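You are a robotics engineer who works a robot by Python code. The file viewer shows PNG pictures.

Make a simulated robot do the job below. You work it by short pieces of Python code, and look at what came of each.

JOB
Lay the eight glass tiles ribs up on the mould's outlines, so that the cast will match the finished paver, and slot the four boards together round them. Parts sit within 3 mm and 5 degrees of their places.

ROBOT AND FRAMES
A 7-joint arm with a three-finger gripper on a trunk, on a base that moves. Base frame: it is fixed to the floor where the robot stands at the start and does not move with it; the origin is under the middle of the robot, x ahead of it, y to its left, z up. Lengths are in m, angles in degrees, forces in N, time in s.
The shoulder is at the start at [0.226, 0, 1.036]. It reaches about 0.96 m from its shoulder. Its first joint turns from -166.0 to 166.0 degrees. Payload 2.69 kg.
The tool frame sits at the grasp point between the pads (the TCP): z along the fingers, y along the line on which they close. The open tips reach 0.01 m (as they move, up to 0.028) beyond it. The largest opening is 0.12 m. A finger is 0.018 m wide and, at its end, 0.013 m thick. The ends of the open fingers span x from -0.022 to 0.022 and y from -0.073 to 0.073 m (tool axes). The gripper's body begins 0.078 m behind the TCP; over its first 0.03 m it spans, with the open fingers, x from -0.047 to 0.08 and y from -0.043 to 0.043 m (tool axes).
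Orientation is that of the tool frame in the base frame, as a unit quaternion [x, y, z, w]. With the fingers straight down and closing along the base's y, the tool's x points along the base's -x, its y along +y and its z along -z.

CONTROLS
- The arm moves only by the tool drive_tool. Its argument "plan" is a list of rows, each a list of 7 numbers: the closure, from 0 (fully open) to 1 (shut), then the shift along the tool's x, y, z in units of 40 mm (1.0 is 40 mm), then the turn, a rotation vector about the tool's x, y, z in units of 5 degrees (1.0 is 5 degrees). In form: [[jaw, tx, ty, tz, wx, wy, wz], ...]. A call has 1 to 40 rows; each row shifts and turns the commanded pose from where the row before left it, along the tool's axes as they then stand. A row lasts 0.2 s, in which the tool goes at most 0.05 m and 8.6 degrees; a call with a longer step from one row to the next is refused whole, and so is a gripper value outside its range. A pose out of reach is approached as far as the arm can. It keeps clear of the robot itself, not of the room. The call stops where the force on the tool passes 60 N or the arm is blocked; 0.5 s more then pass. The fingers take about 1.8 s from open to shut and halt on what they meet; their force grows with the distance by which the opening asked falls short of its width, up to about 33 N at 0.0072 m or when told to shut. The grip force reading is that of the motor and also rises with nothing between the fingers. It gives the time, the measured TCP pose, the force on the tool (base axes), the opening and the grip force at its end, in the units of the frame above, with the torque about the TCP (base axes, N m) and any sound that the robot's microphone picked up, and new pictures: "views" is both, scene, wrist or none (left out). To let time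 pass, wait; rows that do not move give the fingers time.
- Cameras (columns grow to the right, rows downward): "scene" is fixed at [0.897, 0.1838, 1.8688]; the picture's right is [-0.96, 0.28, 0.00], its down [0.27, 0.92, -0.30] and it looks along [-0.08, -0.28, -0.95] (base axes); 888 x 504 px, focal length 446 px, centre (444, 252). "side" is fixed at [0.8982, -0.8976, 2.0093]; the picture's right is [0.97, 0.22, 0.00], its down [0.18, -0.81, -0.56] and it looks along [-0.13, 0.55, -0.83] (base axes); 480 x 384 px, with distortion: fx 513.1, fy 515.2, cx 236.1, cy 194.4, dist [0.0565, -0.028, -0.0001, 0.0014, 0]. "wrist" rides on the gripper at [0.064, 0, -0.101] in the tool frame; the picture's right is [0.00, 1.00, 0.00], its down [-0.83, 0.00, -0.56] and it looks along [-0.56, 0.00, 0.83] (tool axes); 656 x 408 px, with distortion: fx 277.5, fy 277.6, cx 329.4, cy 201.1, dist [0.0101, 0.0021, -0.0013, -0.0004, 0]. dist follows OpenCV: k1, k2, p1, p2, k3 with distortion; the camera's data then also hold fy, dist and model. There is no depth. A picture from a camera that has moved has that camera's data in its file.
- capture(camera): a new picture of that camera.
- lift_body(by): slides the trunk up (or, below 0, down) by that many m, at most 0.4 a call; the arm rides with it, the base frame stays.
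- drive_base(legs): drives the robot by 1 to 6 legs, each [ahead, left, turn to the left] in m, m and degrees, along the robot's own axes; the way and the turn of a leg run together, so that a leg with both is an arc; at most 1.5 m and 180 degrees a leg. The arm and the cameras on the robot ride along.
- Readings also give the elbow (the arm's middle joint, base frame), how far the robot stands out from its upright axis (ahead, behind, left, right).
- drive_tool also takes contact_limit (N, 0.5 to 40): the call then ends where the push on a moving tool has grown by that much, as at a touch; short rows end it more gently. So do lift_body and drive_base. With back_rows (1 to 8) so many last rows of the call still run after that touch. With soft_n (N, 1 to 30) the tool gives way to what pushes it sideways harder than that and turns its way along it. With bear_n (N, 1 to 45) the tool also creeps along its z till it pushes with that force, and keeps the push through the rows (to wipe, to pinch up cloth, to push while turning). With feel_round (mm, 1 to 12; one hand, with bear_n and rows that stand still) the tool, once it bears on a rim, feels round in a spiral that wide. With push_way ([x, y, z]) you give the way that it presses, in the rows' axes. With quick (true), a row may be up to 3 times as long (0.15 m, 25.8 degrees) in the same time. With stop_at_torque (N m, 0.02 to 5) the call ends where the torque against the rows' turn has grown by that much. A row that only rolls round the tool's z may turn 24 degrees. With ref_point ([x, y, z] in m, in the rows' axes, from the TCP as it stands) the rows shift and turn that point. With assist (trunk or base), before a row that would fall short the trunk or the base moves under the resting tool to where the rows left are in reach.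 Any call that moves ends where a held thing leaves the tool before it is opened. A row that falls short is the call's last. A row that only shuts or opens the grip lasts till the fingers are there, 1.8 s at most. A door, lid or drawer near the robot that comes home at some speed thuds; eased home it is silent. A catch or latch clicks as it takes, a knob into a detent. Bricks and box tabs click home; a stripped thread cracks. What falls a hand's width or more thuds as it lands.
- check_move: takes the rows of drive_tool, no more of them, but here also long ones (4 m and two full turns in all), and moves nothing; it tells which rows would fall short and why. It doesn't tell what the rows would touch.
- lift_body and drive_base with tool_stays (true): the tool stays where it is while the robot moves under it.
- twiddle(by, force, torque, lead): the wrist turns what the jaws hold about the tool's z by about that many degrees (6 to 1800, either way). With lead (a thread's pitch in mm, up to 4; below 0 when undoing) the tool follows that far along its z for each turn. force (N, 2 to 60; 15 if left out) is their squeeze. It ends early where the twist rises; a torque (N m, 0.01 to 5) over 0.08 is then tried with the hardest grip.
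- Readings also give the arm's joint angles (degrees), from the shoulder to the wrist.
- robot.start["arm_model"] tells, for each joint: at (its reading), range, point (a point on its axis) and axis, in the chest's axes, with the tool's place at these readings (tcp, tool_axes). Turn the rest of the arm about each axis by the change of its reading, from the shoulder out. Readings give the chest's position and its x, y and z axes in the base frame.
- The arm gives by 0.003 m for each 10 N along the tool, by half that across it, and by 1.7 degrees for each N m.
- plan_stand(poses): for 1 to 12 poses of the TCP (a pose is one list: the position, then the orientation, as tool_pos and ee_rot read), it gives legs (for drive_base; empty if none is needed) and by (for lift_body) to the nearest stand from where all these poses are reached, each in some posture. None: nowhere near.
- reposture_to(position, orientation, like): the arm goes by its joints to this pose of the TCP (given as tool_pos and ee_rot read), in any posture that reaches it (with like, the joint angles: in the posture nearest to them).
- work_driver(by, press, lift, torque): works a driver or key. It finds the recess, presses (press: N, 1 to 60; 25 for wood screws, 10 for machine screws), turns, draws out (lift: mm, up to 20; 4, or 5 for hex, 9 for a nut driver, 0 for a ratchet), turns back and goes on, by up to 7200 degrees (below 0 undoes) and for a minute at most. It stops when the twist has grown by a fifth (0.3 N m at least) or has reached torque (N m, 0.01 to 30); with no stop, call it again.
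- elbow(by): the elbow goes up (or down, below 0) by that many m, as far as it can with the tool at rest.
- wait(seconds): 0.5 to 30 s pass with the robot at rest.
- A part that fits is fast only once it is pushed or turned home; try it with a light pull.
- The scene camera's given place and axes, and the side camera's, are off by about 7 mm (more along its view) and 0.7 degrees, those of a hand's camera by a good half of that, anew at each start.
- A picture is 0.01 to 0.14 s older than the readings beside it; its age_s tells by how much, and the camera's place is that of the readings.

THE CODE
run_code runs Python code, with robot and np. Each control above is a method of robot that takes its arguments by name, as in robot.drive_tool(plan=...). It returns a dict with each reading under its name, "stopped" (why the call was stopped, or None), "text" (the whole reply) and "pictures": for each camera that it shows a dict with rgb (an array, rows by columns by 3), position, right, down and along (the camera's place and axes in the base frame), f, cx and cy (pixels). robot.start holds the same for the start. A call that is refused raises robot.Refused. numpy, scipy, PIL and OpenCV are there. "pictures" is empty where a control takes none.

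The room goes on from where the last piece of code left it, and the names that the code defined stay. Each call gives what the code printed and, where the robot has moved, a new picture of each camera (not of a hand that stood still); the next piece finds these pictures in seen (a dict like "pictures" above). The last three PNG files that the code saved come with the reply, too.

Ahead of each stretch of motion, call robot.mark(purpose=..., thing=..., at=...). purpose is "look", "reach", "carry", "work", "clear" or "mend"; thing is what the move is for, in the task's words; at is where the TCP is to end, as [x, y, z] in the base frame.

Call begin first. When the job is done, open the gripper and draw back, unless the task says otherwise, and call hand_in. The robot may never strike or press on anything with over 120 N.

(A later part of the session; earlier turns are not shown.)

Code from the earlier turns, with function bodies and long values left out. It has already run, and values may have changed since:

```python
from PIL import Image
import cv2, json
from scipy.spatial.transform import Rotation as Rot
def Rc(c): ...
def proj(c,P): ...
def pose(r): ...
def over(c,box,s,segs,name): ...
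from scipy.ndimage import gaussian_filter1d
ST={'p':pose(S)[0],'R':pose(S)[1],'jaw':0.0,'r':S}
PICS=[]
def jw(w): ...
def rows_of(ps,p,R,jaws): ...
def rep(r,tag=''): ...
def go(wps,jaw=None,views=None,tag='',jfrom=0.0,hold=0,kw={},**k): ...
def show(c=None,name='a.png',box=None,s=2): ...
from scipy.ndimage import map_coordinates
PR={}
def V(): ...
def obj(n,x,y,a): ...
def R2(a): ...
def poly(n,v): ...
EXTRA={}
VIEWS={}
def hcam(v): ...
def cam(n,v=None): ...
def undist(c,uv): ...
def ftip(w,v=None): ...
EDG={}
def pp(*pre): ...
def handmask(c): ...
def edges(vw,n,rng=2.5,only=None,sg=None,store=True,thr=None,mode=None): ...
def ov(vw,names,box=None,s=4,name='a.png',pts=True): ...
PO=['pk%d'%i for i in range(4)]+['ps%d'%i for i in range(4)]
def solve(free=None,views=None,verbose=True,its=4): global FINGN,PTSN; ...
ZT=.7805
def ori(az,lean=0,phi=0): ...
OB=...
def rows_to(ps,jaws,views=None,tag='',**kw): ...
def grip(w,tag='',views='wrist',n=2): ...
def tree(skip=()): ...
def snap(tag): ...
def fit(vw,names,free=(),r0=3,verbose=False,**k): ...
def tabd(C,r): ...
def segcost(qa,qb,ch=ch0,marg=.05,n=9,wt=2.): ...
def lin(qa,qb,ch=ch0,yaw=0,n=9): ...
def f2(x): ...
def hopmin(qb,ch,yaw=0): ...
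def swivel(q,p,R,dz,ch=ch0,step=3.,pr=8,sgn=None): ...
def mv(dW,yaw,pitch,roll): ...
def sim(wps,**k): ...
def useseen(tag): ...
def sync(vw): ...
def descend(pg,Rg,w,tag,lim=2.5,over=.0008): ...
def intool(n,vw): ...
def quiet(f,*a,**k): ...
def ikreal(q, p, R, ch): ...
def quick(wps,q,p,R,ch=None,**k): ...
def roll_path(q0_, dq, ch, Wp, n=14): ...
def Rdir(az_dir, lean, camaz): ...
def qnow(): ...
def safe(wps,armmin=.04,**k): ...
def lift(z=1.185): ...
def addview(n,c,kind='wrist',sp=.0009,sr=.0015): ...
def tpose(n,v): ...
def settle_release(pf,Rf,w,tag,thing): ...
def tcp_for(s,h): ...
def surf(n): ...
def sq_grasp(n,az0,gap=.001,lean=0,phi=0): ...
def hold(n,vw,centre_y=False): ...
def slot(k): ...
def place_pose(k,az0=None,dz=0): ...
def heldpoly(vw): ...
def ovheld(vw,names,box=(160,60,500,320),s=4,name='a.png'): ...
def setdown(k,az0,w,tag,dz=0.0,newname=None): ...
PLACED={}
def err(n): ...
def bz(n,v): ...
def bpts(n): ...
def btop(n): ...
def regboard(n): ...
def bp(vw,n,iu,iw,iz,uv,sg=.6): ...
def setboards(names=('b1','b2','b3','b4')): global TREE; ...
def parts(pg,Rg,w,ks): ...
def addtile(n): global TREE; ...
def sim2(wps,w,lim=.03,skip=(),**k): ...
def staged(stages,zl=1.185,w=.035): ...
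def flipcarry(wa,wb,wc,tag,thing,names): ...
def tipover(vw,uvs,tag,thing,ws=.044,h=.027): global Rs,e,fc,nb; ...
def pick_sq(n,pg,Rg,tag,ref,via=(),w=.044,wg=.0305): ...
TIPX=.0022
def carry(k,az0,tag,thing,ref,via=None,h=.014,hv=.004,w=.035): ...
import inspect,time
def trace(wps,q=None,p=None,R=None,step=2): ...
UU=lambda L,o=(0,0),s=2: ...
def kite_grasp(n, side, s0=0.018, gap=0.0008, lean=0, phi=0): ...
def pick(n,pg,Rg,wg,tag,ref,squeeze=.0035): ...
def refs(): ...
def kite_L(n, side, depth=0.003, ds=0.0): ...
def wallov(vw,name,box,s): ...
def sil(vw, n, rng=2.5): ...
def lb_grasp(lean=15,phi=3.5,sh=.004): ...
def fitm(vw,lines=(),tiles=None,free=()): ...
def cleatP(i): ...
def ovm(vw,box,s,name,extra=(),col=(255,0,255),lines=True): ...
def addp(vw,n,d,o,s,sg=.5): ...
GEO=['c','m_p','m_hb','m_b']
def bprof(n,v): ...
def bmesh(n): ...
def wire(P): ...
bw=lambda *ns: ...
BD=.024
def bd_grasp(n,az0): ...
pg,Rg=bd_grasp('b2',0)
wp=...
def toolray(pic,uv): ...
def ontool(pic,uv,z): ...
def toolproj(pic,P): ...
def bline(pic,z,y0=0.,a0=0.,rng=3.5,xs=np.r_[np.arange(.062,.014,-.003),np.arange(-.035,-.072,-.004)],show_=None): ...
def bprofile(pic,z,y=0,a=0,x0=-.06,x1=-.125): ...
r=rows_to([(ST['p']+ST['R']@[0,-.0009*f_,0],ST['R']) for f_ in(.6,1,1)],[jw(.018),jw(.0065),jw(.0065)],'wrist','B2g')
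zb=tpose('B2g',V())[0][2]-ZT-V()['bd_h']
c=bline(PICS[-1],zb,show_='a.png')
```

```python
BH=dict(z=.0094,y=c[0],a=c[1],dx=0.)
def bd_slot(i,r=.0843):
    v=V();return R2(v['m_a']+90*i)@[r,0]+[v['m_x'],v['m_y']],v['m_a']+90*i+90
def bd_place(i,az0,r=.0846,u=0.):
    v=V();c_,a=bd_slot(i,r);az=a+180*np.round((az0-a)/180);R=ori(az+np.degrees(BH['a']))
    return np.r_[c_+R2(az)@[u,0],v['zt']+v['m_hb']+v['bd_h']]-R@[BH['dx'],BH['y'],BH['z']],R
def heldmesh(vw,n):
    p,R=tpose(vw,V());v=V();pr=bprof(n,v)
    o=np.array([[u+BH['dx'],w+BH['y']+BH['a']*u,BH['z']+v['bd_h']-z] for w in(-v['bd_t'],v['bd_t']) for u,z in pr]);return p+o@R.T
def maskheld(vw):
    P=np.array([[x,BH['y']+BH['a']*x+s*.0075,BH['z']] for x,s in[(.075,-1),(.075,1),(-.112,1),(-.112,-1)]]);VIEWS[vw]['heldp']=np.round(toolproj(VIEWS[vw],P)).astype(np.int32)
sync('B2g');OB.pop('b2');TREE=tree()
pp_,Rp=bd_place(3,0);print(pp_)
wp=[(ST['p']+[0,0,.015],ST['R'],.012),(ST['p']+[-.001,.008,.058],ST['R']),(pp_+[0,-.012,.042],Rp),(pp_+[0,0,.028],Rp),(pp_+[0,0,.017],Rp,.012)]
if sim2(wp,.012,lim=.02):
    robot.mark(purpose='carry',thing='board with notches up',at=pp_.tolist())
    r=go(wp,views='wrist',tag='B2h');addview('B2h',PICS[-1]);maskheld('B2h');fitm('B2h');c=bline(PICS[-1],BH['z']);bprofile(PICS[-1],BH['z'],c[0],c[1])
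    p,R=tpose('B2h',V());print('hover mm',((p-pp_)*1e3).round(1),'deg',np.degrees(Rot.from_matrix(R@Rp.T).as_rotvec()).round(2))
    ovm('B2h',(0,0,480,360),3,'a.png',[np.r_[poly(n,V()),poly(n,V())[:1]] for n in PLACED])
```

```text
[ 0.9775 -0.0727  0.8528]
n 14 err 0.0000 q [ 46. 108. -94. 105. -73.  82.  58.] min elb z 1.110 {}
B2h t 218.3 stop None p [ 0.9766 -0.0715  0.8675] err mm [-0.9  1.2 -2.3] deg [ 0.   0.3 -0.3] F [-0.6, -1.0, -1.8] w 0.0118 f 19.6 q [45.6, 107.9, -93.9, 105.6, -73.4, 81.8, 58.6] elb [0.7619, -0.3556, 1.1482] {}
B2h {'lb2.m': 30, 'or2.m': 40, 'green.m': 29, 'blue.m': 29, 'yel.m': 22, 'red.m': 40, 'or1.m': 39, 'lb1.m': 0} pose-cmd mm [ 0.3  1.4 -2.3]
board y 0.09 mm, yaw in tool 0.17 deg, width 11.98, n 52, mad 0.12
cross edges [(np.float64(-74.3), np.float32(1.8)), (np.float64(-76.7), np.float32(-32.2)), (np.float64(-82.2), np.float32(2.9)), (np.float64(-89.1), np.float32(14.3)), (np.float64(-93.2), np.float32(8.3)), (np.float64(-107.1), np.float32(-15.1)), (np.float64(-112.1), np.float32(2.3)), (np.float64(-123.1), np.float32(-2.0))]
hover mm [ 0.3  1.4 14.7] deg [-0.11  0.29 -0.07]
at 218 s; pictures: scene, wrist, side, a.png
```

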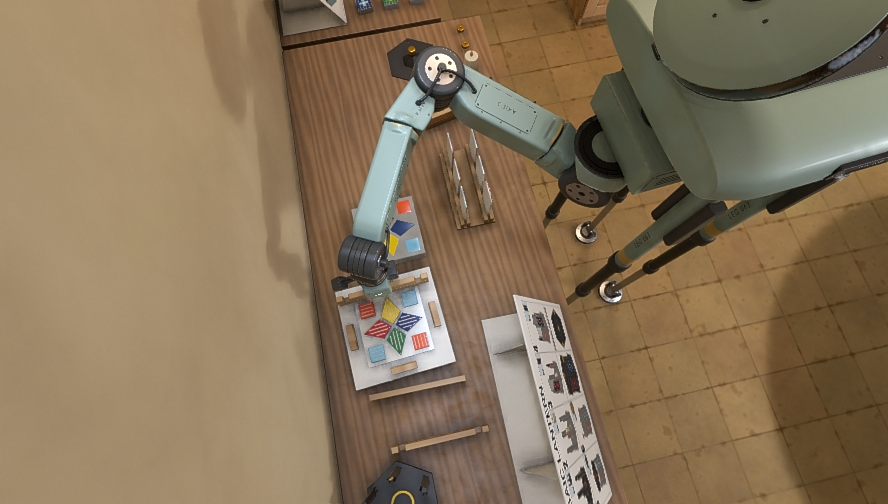

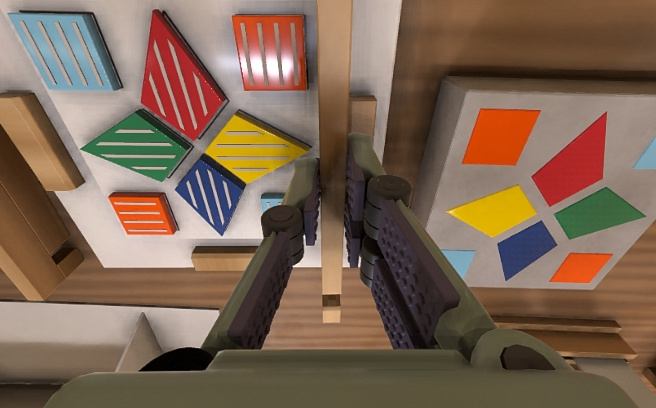

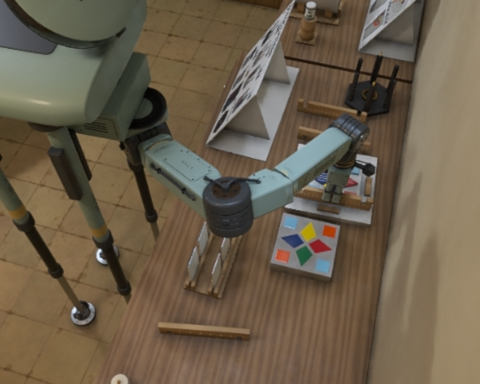

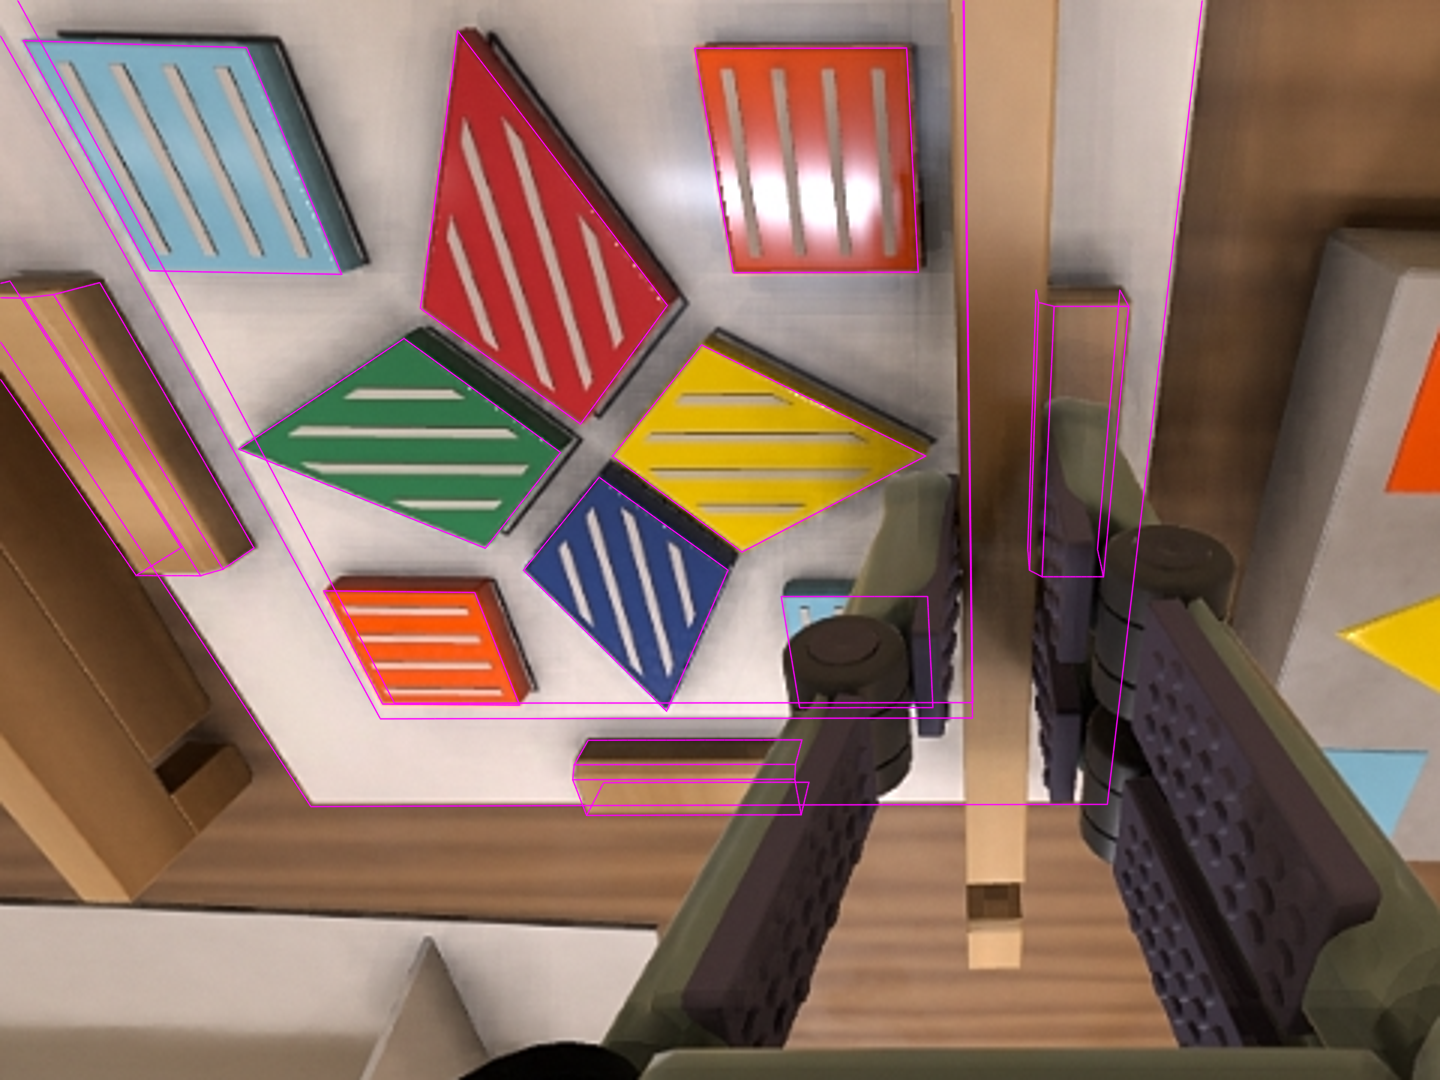

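```python
def syncR(vw): ST['p'],ST['R']=tpose(vw,V())
def lower(pp_,Rp,zs,tag,lim=3.,lat=(.7,1),**kw):
    d=ST['p']-pp_;lat=list(lat)+[1]*len(zs)
    ps=[(pp_+np.r_[d[:2]*(1-f_),z],Rp) for z,f_ in zip(zs,lat)]
    rows=rows_of(ps,ST['p'],ST['R'],[ST['jaw']]*len(ps));r=robot.drive_tool(plan=rows,contact_limit=lim,views='wrist',**kw);ST['p'],ST['R']=ps[-1];rep(r,tag);print({k:r[k] for k in r if 'torque' in k})
    addview(tag,PICS[-1]);maskheld(tag);fitm(tag);c=bline(PICS[-1],BH['z']);bprofile(PICS[-1],BH['z'],c[0],c[1])
    p,R=tpose(tag,V());print('off mm',((p-pp_)*1e3).round(1),'deg',np.degrees(Rot.from_matrix(R@Rp.T).as_rotvec()).round(2));return r
BH.update(y=.0001,a=np.radians(.17));pp_,Rp=bd_place(3,0);syncR('B2h')
r=lower(pp_,Rp,[.0135,.011,.007,.003,.001,-.0003,-.0015,-.0025],'B2s')
ovm('B2s',(0,0,480,360),3,'a.png',[np.r_[poly(n,V()),poly(n,V())[:1]] for n in PLACED])
```

```text
B2s t 219.9 stop stopped in row 5: the force on the tool changed by as much as was asked; the commanded pose now lies on the row's line, as far along as the tool got p [ 0.9748 -0.0721  0.8592] err mm [-2.7  0.7  8.9] deg [-0.1 -0.2 -0.3] F [-0.3, 0.2, -0.4] w 0.0118 f 20.0 q [45.8, 107.5, -94.7, 106.3, -74.5, 80.8, 59.1] elb [0.761, -0.3581, 1.1404] {}
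{'ft_torque': [-0.01, -0.01, -0.02]}
B2s {'lb2.m': 27, 'or2.m': 40, 'green.m': 30, 'blue.m': 30, 'yel.m': 28, 'red.m': 40, 'or1.m': 40, 'lb1.m': 0} pose-cmd mm [-0.1  0.2  8.9]
board y 0.06 mm, yaw in tool 0.23 deg, width 12.13, n 51, mad 0.12
cross edges [(np.float64(-74.4), np.float32(1.6)), (np.float64(-77.0), np.float32(-33.6)), (np.float64(-82.6), np.float32(3.3)), (np.float64(-89.5), np.float32(13.3)), (np.float64(-93.0), np.float32(8.7)), (np.float64(-107.3), np.float32(-17.4)), (np.float64(-111.1), np.float32(2.2)), (np.float64(-117.8), np.float32(-2.6)), (np.float64(-122.1), np.float32(2.1))]
off mm [-0.1  0.2  6.4] deg [-0.21 -0.26 -0.08]
at 220 s; pictures: scene, wrist, side, a.png
```

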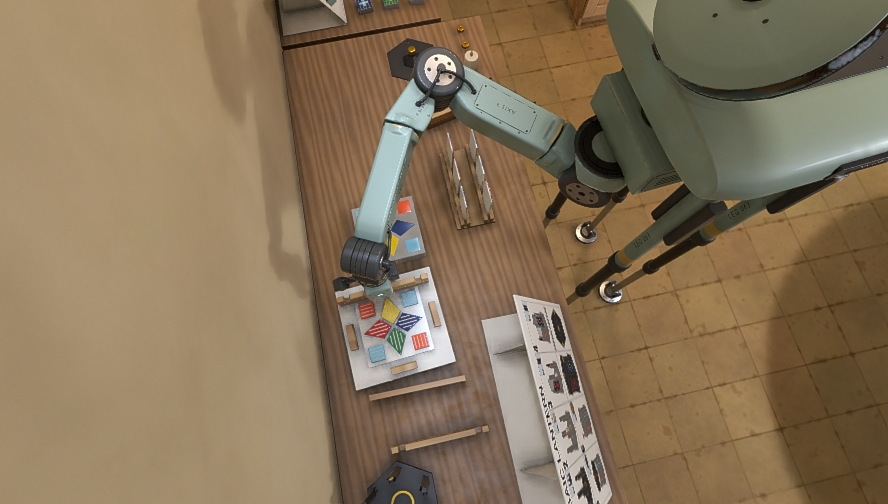

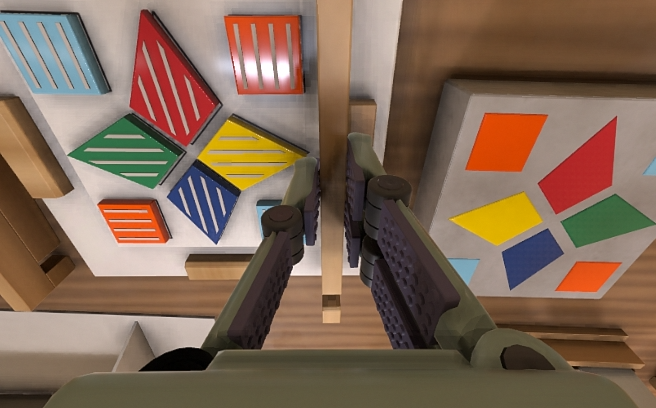

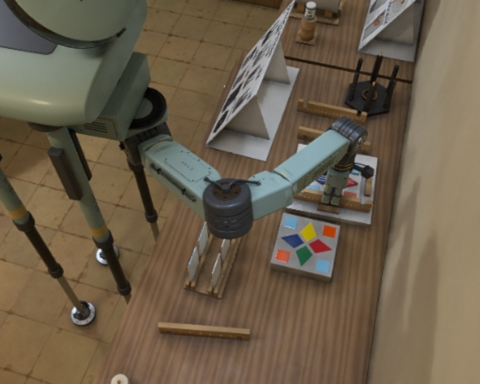

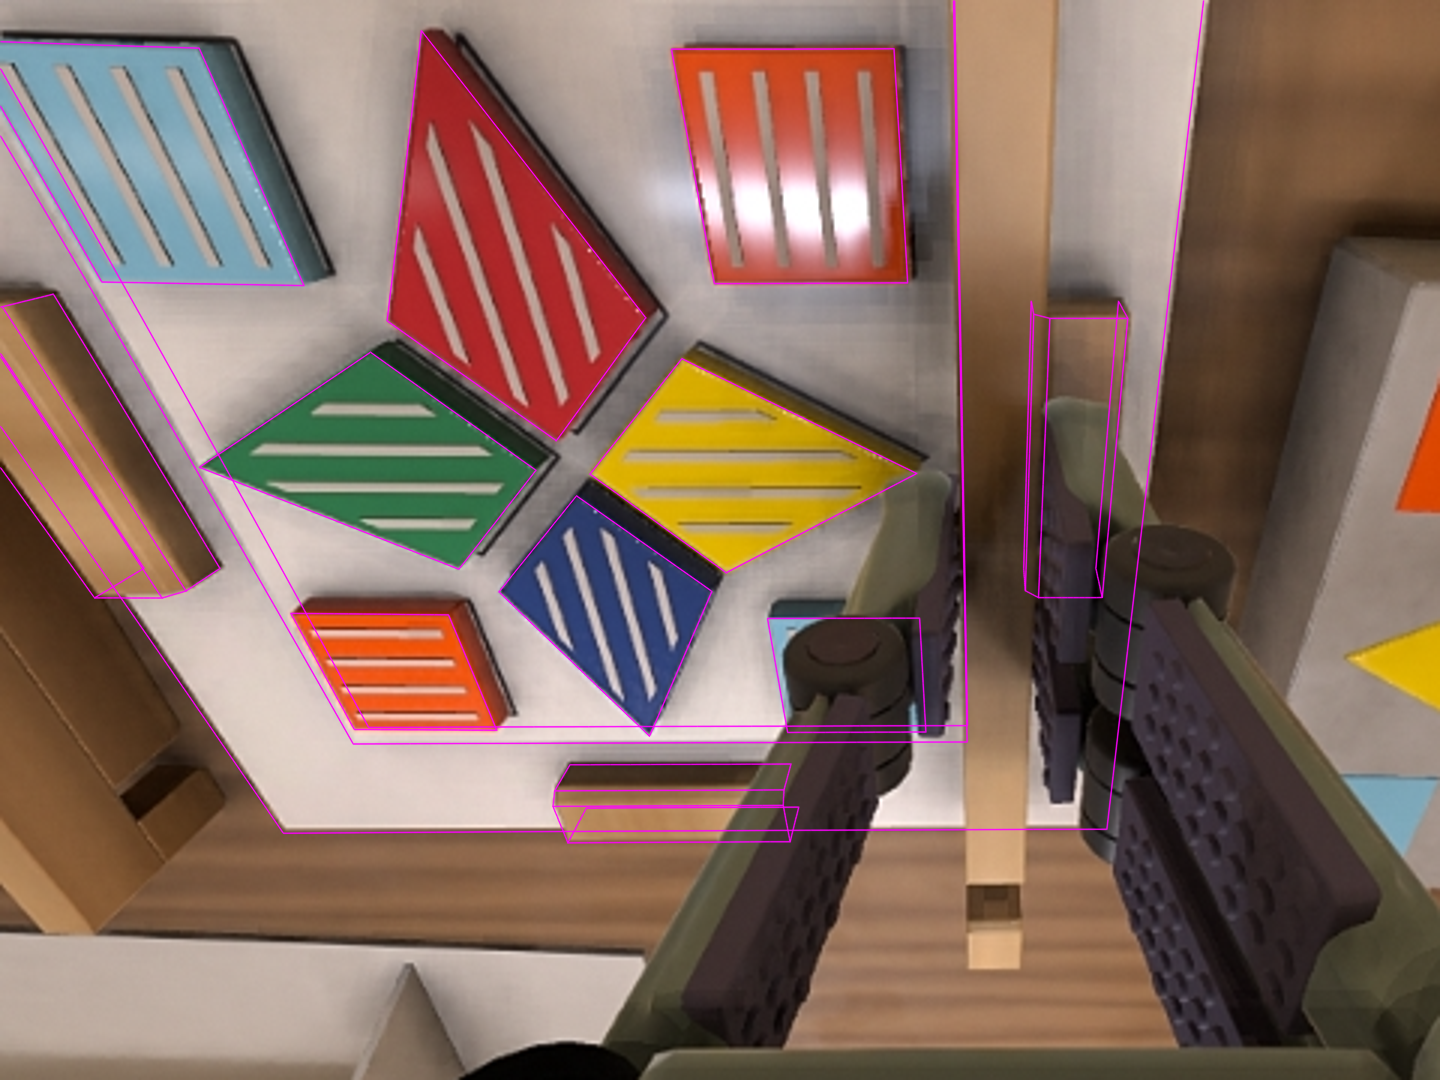

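```python
ovm('lb1c',(350,0,470,140),9,'a.png');ovm('B2s',(290,0,420,140),9,'b.png',wire(heldmesh('B2s','b2')))
pp('w');P=heldmesh('B2s','b2');v=V();Q=(P[:,:2]-[v['m_x'],v['m_y']])@R2(v['m_a']);print((np.c_[Q,P[:,2]-v['zt']-v['m_hb']][[0,1,14,15,16,17,30,31]]*1e3).round(1))
```

```text
w_tx=0.0056(0.0002)  w_rx=0.0022(0.0006)  w_ty=-0.0016(0.0002)  w_ry=0.0023(0.0006)  w_tz=-0.0031(0.0003)  w_rz=0.0010(0.0008)
[[ 107.9  -78.8    6.9]
 [ 107.7  -78.6   51.4]
 [-107.9  -78.3   50.4]
 [-107.7  -78.5    5.9]
 [ 107.9  -90.7    6.9]
 [ 107.7  -90.5   51.4]
 [-107.9  -90.2   50.4]
 [-107.7  -90.4    6. ]]
at 220 s; pictures: a.png, b.png
```

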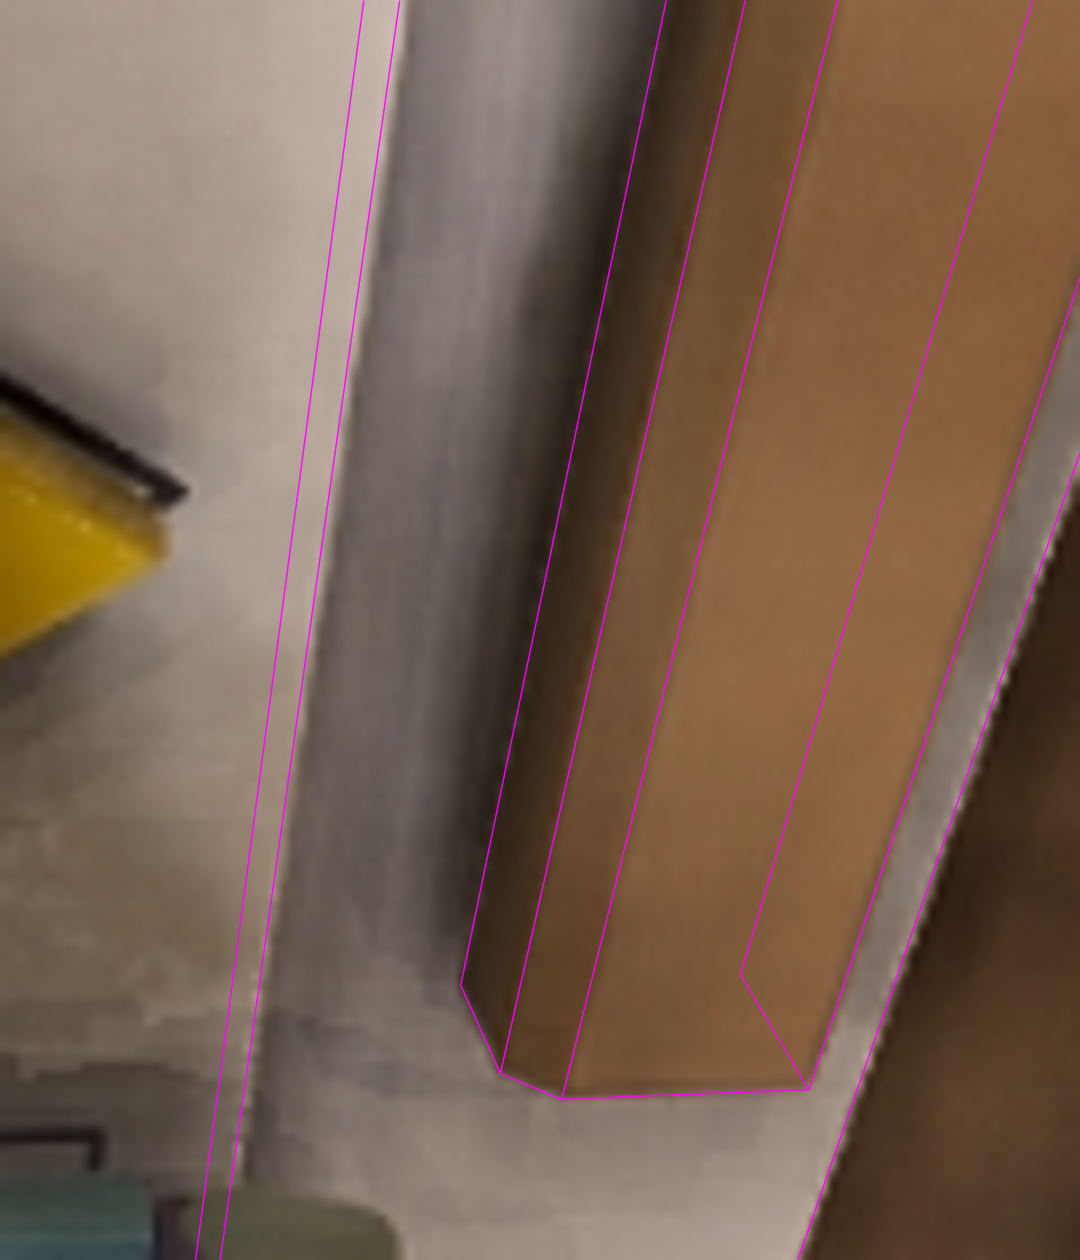

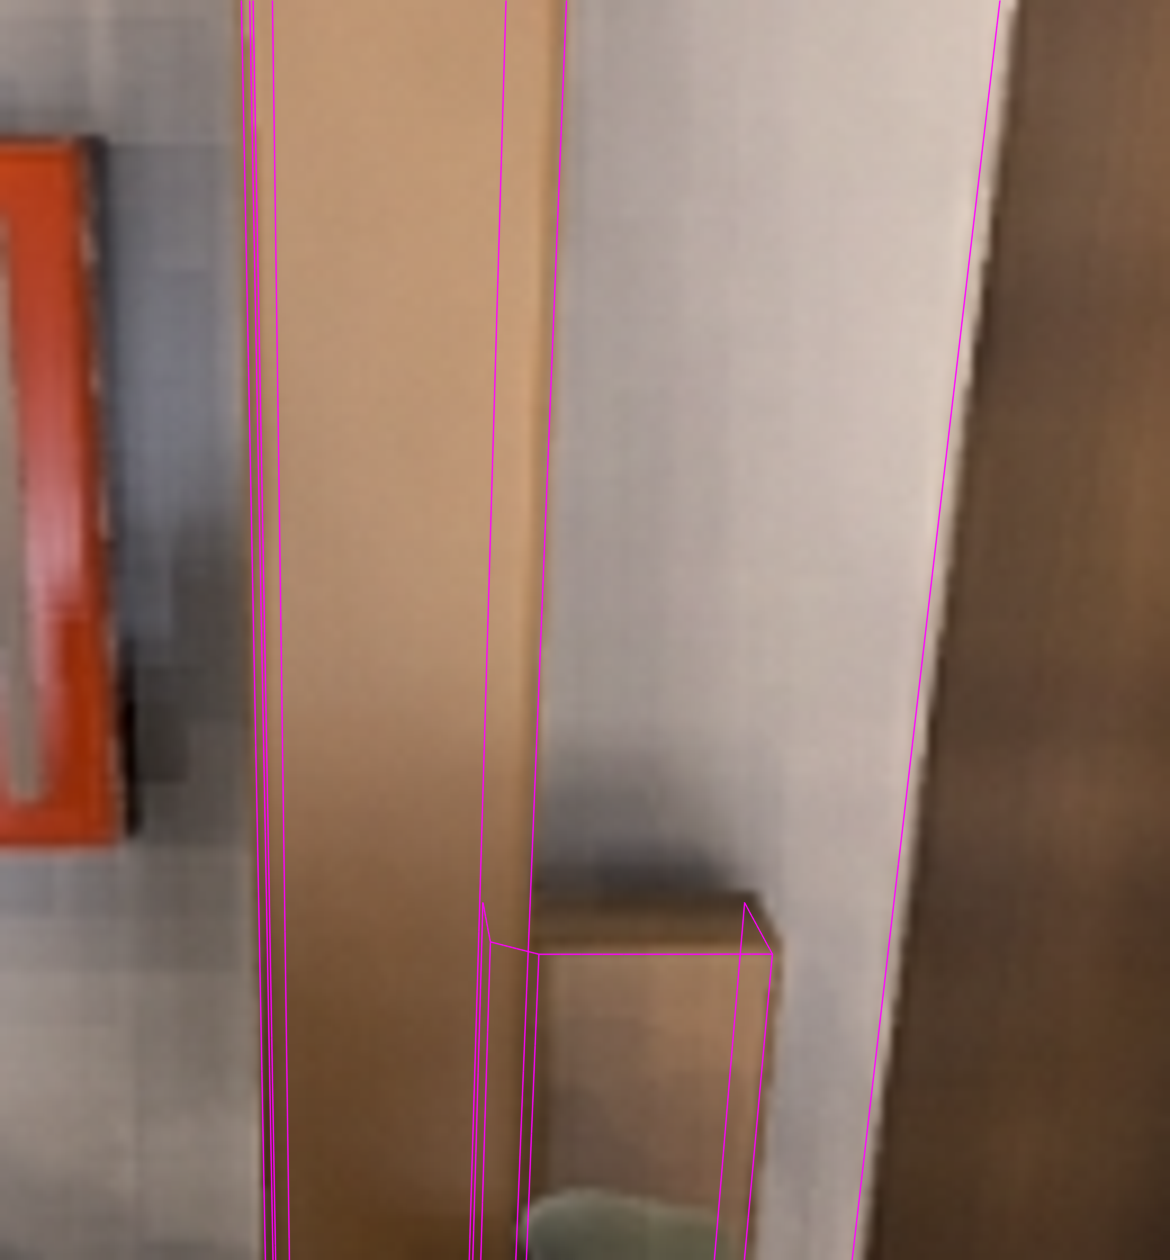

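```python
for i in range(4): EXTRA['clT%d'%i]=(lambda v,i=i:EXTRA['cl%d'%i](v)[[2,3,8,7]])
def occl(vw,skip,boards=()):
    c=cam(vw);v=V()
    if 'mask' not in VIEWS[vw]: VIEWS[vw]['mask']=handmask(VIEWS[vw])
    M=VIEWS[vw]['mask'].copy().astype(np.uint8)
    if VIEWS[vw].get('heldp') is not None: cv2.fillPoly(M,[VIEWS[vw]['heldp']],1)
    Qs=[poly('cl%d'%i,v) for i in range(4) if 'clT%d'%i!=skip]+[np.vstack([poly(o,v),poly(o,v)-[0,0,v['t']]]) for o in PLACED]+[poly(b+'M',v) for b in boards if b!=skip]
    for Q in Qs:
        Q=np.vstack([Q]+[a*Q+(1-a)*Q[k] for a in(.25,.5,.75) for k in range(0,len(Q),2)]);Z=(Q-c['position'])@Rc(c);Q=Q[(Z[:,2]>.03)&(abs(Z[:,0]/Z[:,2])<1.6)&(abs(Z[:,1]/Z[:,2])<1.1)]
        if len(Q)>2: cv2.fillPoly(M,[cv2.convexHull(np.round(proj(c,Q)).astype(np.int32))],1)
    return M
def silh(vw,n,rng=2.5,boards=(),step=.005,thr=14,only=None,allsides=False):
    # top edges whose side face is hidden from the camera
    c=cam(vw);img=VIEWS[vw]['f32'];P=poly(n,V());M=occl(vw,n,boards);H,W_=M.shape;ctr=P.mean(0);ss=np.arange(-rng-1.5,rng+1.51,.25);EI=[];XY=[]
    for i in range(len(P)):
        if only is not None and i not in only: continue
        a,b=P[i],P[(i+1)%len(P)];e=b-a;n3=np.array([e[1],-e[0],0]);n3*=np.sign(n3@(a-ctr))/np.linalg.norm(n3)
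        if n3@(c['position']-a)>-.003 and not allsides: continue
        L=np.linalg.norm(e);got=[]
        for f in np.linspace(.003/L,1-.003/L,max(3,int(L/step))):
            X=a+f*e;Z=(X-c['position'])@Rc(c)
            if Z[2]<.04 or abs(Z[0]/Z[2])>1.2 or abs(Z[1]/Z[2])>.75: continue
            u,u2,u3=proj(c,[X,X+e/L*.001,X+n3*.001]);t=(u2-u)/np.linalg.norm(u2-u);nn=np.array([t[1],-t[0]]);nn*=np.sign(nn@(u3-u));G=u+ss[:,None,None]*nn+np.array([-1.,0,1])[None,:,None]*t
            if G[...,0].min()<1 or G[...,1].min()<1 or G[...,0].max()>W_-2 or G[...,1].max()>H-2 or M[np.round(G[:,1,1]).astype(int),np.round(G[:,1,0]).astype(int)].any(): continue
            pf_=np.stack([map_coordinates(img[...,k],[G[...,1],G[...,0]],order=1).mean(1) for k in range(3)],1);d=np.zeros(len(ss));d[2:-2]=np.linalg.norm(pf_[:-4]-pf_[4:],axis=1);d=gaussian_filter1d(d,1.5);k=6+int(np.argmax(d[6:-6]))
            if d[k]<thr or k in(6,len(ss)-7): continue
            got.append(u+(ss[k]+.25*.5*(d[k-1]-d[k+1])/(d[k-1]-2*d[k]+d[k+1]-1e-9))*nn)
        if len(got)>=3: EI+=[i]*len(got);XY+=got
    EDG.pop((vw,n),None)
    if len(XY)<3: return 0
    VIEWS[vw].setdefault('eu',{})[n]=np.array(XY);EDG[(vw,n)]=(np.array(EI),undist(c,XY),.5);return len(XY)
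MF=['base','clT0','clT1','clT2','clT3']
GV=['g5','g6','g9','bl3','bl4','ye3','ye4','re3','re6','or1c','or1d','lb1c','lb1d','B2h','B2s']
t0_=time.time();PR['m_p'][0]=.0779;PR['m_b'][0]=.1177;PR['c_l'][0]=.03
for rng in(2.5,1.5):
    for vw in GV:
        n=[silh(vw,k,rng,boards=['b3']) for k in MF]+[silh(vw,'pad',rng,thr=12) if vw[0]!='B' else 0]
        if rng==1.5: print(vw,n)
    solve(GV+list(PLACED)+GEO+['m_a','m_x','m_y'])
pp(*GEO,'m_a','m_x','m_y');[err(n) for n in PLACED];print(time.time()-t0_)
def heldrep(vw,n):
    P=heldmesh(vw,n);v=V();Q=(P[:,:2]-[v['m_x'],v['m_y']])@R2(v['m_a']);print((np.c_[Q,P[:,2]-v['zt']-v['m_hb']][[0,1,14,15,16,17,30,31]]*1e3).round(1).tolist())
heldrep('B2s','b2')
```

```text
rms 0.56 med 0.28 12990
g5 [66, 11, 0, 14, 0, 10]
g6 [80, 3, 0, 11, 14, 44]
g9 [105, 13, 9, 3, 0, 40]
bl3 [68, 0, 0, 3, 7, 59]
bl4 [66, 0, 0, 0, 7, 59]
ye3 [67, 7, 0, 0, 3, 55]
ye4 [67, 6, 0, 0, 3, 54]
re3 [72, 3, 3, 0, 0, 54]
re6 [67, 3, 3, 0, 0, 53]
or1c [51, 4, 0, 3, 14, 29]
or1d [51, 5, 0, 3, 11, 30]
lb1c [58, 0, 0, 0, 11, 25]
lb1d [54, 0, 0, 0, 11, 20]
B2h [46, 0, 3, 6, 3, 0]
B2s [46, 0, 0, 6, 3, 0]
rms 0.55 med 0.28 13005
c_i=0.0913(0.0001)  c_o=0.1082(0.0000)  c_l=0.0300(0.0000)  c_h=0.0126(0.0001)  c_w=0.0031(0.0001)  c_d=0.0031(0.0003)
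m_p=0.0778(0.0000)
m_hb=0.0177(0.0000)
m_b=0.1179(0.0000)
m_a=-0.2852(0.0074)
m_x=0.9778(0.0000)
m_y=0.0117(0.0000)
lb2.m off mm [-0.5 -0.2] deg -0.3 sd 0.0 0.0
or2.m off mm [0.4 0.2] deg 0.4 sd 0.0 0.0
green.m off mm [0.7 0.8] deg -0.0 sd 0.0 0.0
blue.m off mm [ 0.2 -0.5] deg -0.0 sd 0.0 0.0
yel.m off mm [-0.3  1. ] deg 0.4 sd 0.0 0.0
red.m off mm [1.1 0.7] deg 0.8 sd 0.1 0.1
or1.m off mm [1.2 0.4] deg -0.7 sd 0.1 0.1
lb1.m off mm [-0.1  1. ] deg 0.1 sd 0.2 0.1
48.77426314353943
[[108.0, -78.6, 7.0], [108.0, -78.5, 51.5], [-107.6, -78.4, 51.4], [-107.6, -78.4, 7.0], [108.0, -90.5, 7.0], [108.0, -90.4, 51.5], [-107.6, -90.3, 51.5], [-107.6, -90.3, 7.0]]
at 220 s; pictures: none, as the robot has not moved
```

```python
def fitm(vw,lines=(),tiles=None,free=(),boards=()):
    tiles=list(PLACED) if tiles is None else tiles
    for rng in(3,1.5):
        n=[edges(vw,a,rng) for a in lines]+[sil(vw,a,rng) for a in tiles]+[silh(vw,k,rng,boards=boards) for k in MF];solve([vw]+list(free),views=None if free else[vw],verbose=False)
    print(vw,n,'pose-cmd mm',((tpose(vw,V())[0]-VIEWS[vw]['cp'])*1e3).round(1))
syncR('B2s');pp_,Rp=bd_place(3,0,r=.0853);print((ST['p']-pp_)*1e3)
robot.mark(purpose='carry',thing='board with notches up',at=pp_.tolist())
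r=lower(pp_,Rp,[.0075,.0072,.005,.0025,.0005,-.001,-.0025],'B2t',lim=3.5);heldrep('B2t','b2')
```

```text
[0.2109 0.8952 6.9938]
B2t t 221.8 stop stopped in row 7: the force on the tool changed by as much as was asked; the commanded pose now lies on the row's line, as far along as the tool got p [ 0.9749 -0.0726  0.8529] err mm [-2.5  0.9  3.2] deg [-0.1 -0.2 -0.2] F [0.6, -0.5, -0.8] w 0.0118 f 19.3 q [45.9, 107.2, -95.2, 106.6, -75.1, 80.4, 59.2] elb [0.7595, -0.36, 1.1388] {}
{'ft_torque': [-0.02, 0.0, 0.01]}
B2t [22, 40, 30, 30, 28, 40, 40, 0, 46, 0, 3, 6, 0] pose-cmd mm [-0.7 -0.1  3.8]
board y 0.03 mm, yaw in tool 0.17 deg, width 12.14, n 52, mad 0.14
cross edges [(np.float64(-74.4), np.float32(1.7)), (np.float64(-77.0), np.float32(-33.8)), (np.float64(-82.5), np.float32(3.9)), (np.float64(-89.6), np.float32(14.1)), (np.float64(-92.9), np.float32(8.3)), (np.float64(-107.3), np.float32(-14.0)), (np.float64(-112.8), np.float32(-2.0)), (np.float64(-116.2), np.float32(2.1)), (np.float64(-123.3), np.float32(-2.7))]
off mm [-0.7 -0.1  1.3] deg [-0.02 -0.08 -0.05]
[[107.2, -79.5, 1.4], [107.1, -79.5, 45.9], [-108.5, -79.3, 45.6], [-108.5, -79.3, 1.1], [107.2, -91.4, 1.4], [107.1, -91.4, 45.9], [-108.5, -91.2, 45.6], [-108.5, -91.2, 1.1]]
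at 222 s; pictures: scene, wrist, side
```

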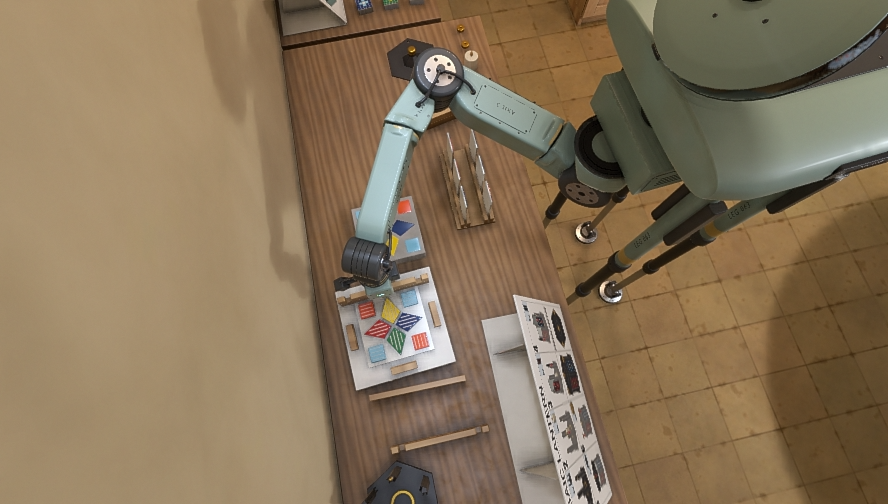

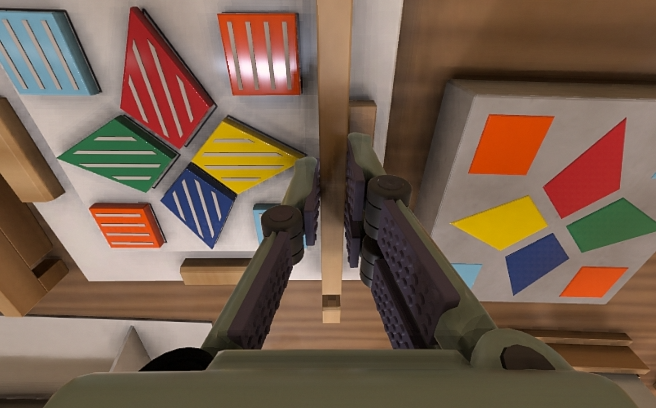

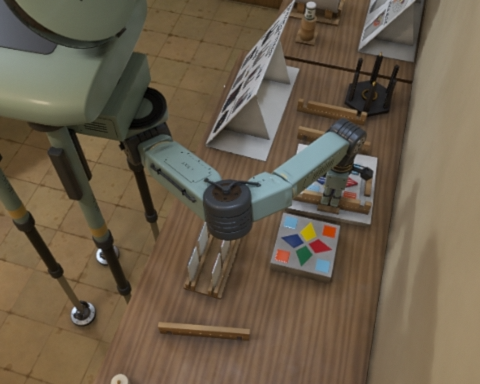

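```python
def fixedov(which,P,box,s,name,lines=True):
    vw={'scene':'sc','side':'sd'}[which];old=VIEWS[vw]['rgb'];VIEWS[vw]['rgb']=seen[which]['rgb']
    try: ovm(vw,box,s,name,P,lines=lines)
    finally: VIEWS[vw]['rgb']=old
BH['dx']=-.0006
fixedov('scene',wire(heldmesh('B2t','b2')),(325,260,445,330),11,'a.png');fixedov('side',wire(heldmesh('B2t','b2')),(280,170,385,230),12,'b.png')
Image.fromarray(seen['scene']['rgb']).crop((325,260,445,330)).resize((1320,770),Image.BICUBIC).save('c.png')
```

```text
at 222 s; pictures: a.png, b.png, c.png
```

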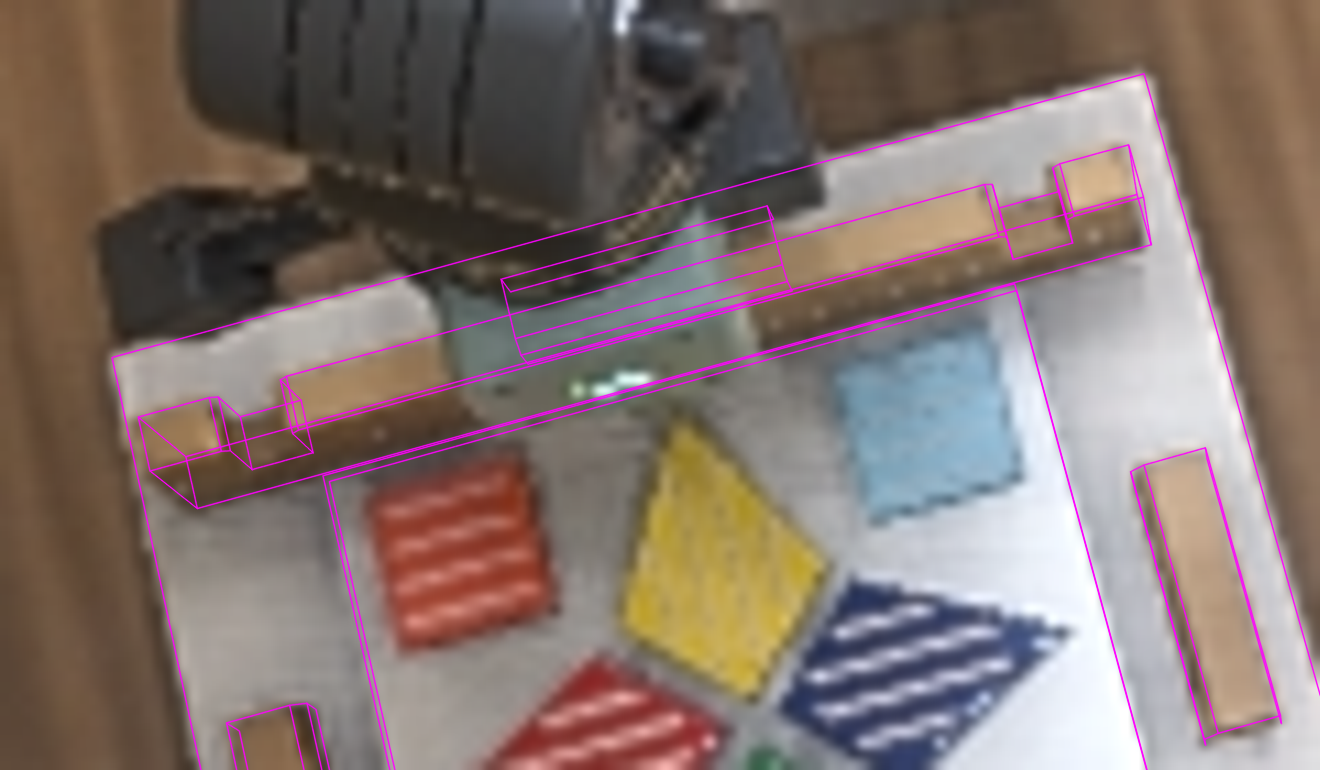

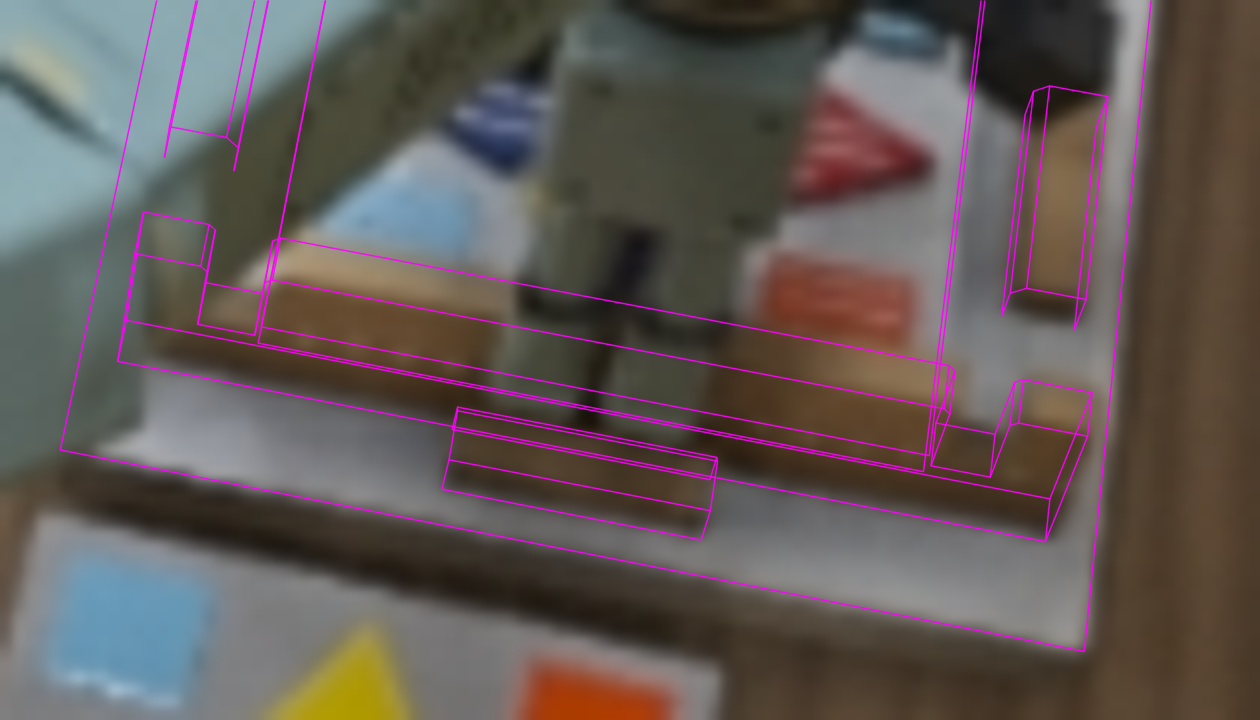

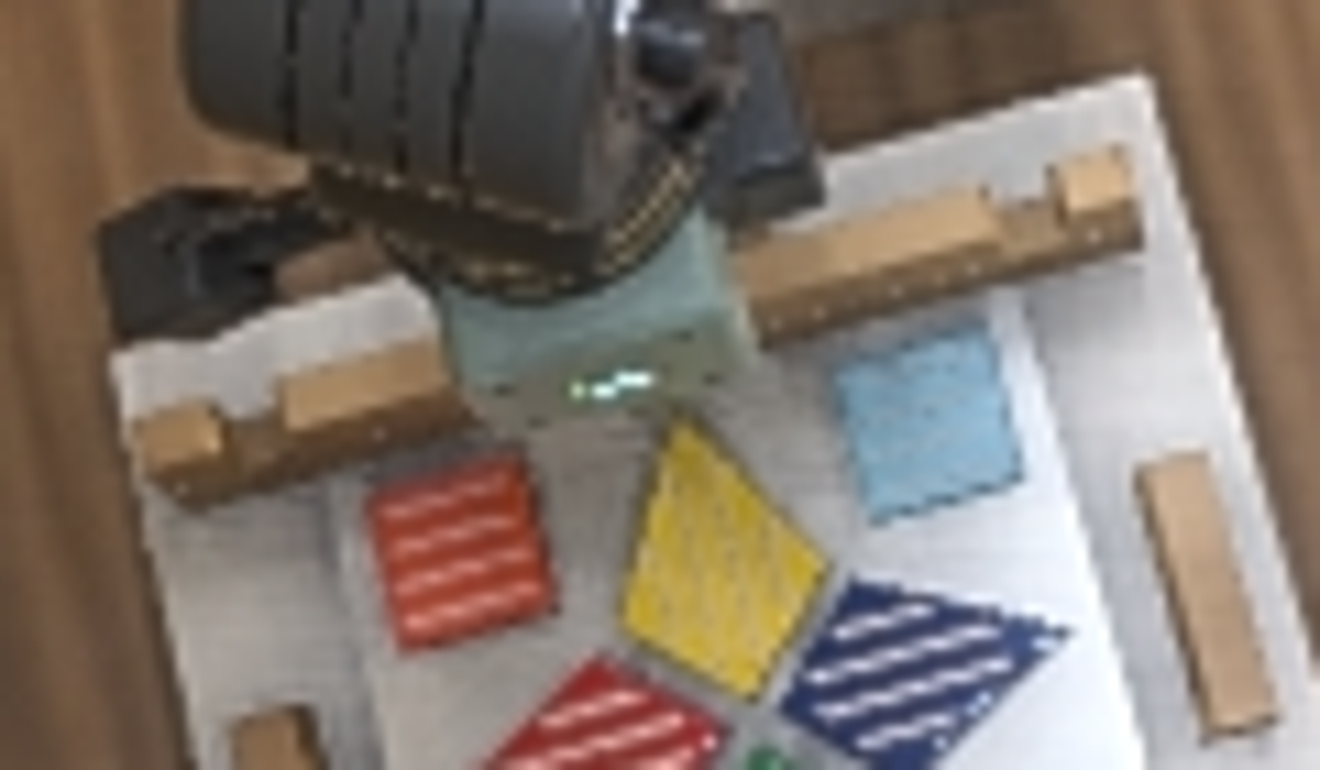

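```python
def scedge(img,c,a,b,n3,rng=2.,k=5):
    # offset (mm, along n3) of the picture's edge from the model edge a-b
    ss=np.arange(-rng-1.5,rng+1.51,.125);acc=0
    for f in np.linspace(.2,.8,k):
        X=a+f*(b-a);u,u3,u2=proj(c,[X,X+n3*.001,X+(b-a)*.01]);t=(u2-u)/np.linalg.norm(u2-u);nn=np.array([t[1],-t[0]]);sc_=nn@(u3-u);nn*=np.sign(sc_);G=u+ss[:,None]*nn
        acc=acc+np.stack([map_coordinates(img[...,j],[G[:,1],G[:,0]],order=3) for j in range(3)],1)/k
    d=np.zeros(len(ss));d[4:-4]=np.linalg.norm(acc[:-8]-acc[8:],axis=1);d=gaussian_filter1d(d,2);j=12+int(np.argmax(d[12:-12]))
    return round(float((ss[j]+.125*.5*(d[j-1]-d[j+1])/(d[j-1]-2*d[j]+d[j+1]))/abs(sc_)),2),int(d[j])
def scene_check(P,ax,n=1):
    img=np.mean([seen['scene']['rgb'].astype(np.float32)]+[robot.capture(camera='scene')['pictures']['scene']['rgb'].astype(np.float32) for _ in range(n)],0);c=cam('sc');v=V();e=np.r_[R2(v['m_a']+90*ax)@[1,0],0];B_=poly('base',v);ctr=B_.mean(0)
    print('base',[scedge(img,c,B_[i],B_[(i+1)%4],e,k=25) for i in range(4) if abs((B_[i]+B_[(i+1)%4]-2*ctr)@e)>.1])
    for i in(ax,ax+2): C=poly('cl%d'%i,v);print('cleat',i,[scedge(img,c,C[j],C[j+5],e,k=12) for j in((3,0) if i==ax else(3,0))])
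    for Q in P: print('board',[(j,scedge(img,c,Q[j],Q[j+16],e,rng=1.2,k=3)) for j in(0,1,2,7,8,13,14,15)])
scene_check([heldmesh('B2t','b2')],0)
```

```text
base [(0.43, 122), (-0.65, 159)]
cleat 0 [(0.94, 39), (-0.35, 64)]
cleat 2 [(-0.37, 58), (0.16, 119)]
board [(0, (0.98, 8)), (1, (-1.31, 43)), (2, (0.03, 66)), (7, (1.24, 47)), (8, (1.82, 32)), (13, (0.46, 96)), (14, (0.68, 50)), (15, (0.59, 130))]
at 222 s; pictures: none, as the robot has not moved
```

```python
syncR('B2t');r=rows_to([(ST['p']+[.0007,0,-.0003],ST['R'])]*2,[ST['jaw']]*2,None,'B2u')
robot.mark(purpose='clear',thing='board with notches up',at=ST['p'].tolist())
r=grip(.03,'B2r','wrist',n=1);addview('B2r',PICS[-1]);maskheld('B2r');fitm('B2r')
p,R=tpose('B2r',V());zb=p[2]-V()['zt']-V()['m_hb']-V()['bd_h']-.0006;print(zb);c=bline(PICS[-1],zb);bprofile(PICS[-1],zb,c[0],c[1])
def setb(n,vw,c,zb,dx):
    p,R=tpose(vw,V());q=p+R@[dx,c[0],zb];d=R@[1,c[1],0];obj(n,q[0],q[1],np.degrees(np.arctan2(d[1],d[0])));regboard(n);EXTRA[n+'M']=bmesh(n);setboards([n]);berr(n)
def berr(n):
    v=V();print(n,'in mould frame mm',((np.array([v[n+'_x']-v['m_x'],v[n+'_y']-v['m_y']])@R2(v['m_a']))*1e3).round(1),'deg',round((v[n+'_a']-v['m_a']+45)%90-45,2))
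setb('b2.m','B2r',c,zb,0);scene_check([poly('b2.mM',V())],0) if False else None
syncR('B2r');pg,Rg=bd_grasp('b4',0);print(pg);parts(pg,Rg,.03,['lantern','sign','b3'])
wp=[(ST['p']+[0,0,.03],ST['R'],.02),(ST['p']+[-.004,.04,.04],ST['R']),(pg+[.002,-.04,.052],Rg),(pg+[0,0,.04],Rg),(pg,Rg,.02)];sim2(wp,.03,lim=.035)
```

```text
B2u t 222.2 stop None p [ 0.9765 -0.0727  0.8532] err mm [-0.9  0.8  0. ] deg [-0.1 -0.1 -0.2] F [-0.9, 0.3, -0.9] w 0.0118 f 20.2 q [45.8, 107.1, -95.3, 106.4, -75.1, 80.4, 59.0] elb [0.7581, -0.3576, 1.141] {}
B2r t 223.0 stop None p [ 0.9765 -0.0726  0.853 ] err mm [-0.9  0.9 -0.2] deg [-0.1 -0.1  0.2] F [0.8, 0.5, 0.4] w 0.0298 f 0.1 q [45.8, 107.1, -95.3, 106.4, -75.1, 80.4, 58.8] elb [0.7581, -0.3576, 1.141] {}
B2r [22, 40, 30, 28, 20, 40, 40, 6, 52, 0, 3, 3, 0] pose-cmd mm [ 0.5 -0.2  0.1]
0.009883171692587522
board y -0.42 mm, yaw in tool 0.12 deg, width 12.18, n 52, mad 0.09
cross edges [(np.float64(-74.9), np.float32(2.8)), (np.float64(-76.9), np.float32(-42.3)), (np.float64(-82.5), np.float32(3.7)), (np.float64(-89.5), np.float32(14.3)), (np.float64(-93.8), np.float32(7.3)), (np.float64(-107.1), np.float32(-14.3)), (np.float64(-114.6), np.float32(-2.0)), (np.float64(-118.2), np.float32(2.1))]
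b2.m in mould frame mm [  0.5 -85.1] deg 0.31
[0.9403 0.2784 0.8307]
    lantern [64, 59, 59, 89, 88, 89, 42, 76, 37]
    sign [166, 168, 170, 180, 183, 186, 161, 152, 219]
    b3 [123, 123, 126, 79, 74, 77, 106, 121, 133]
n 16 err 0.0000 q [  -6.  103. -103.   76.  -74.   81.   83.] min elb z 1.111 {'mould': (0.027, 0), 'b3': (0.032, 9), 'b4': (0.009, 13), 'cleat': (0.021, 0), 'Tor2.m': (0.033, 0), 'Tyel.m': (0.02, 0), 'Tlb1.m': (0.033, 0), 'b2': (0.007, 1)}
at 223 s; pictures: scene, wrist, side
```

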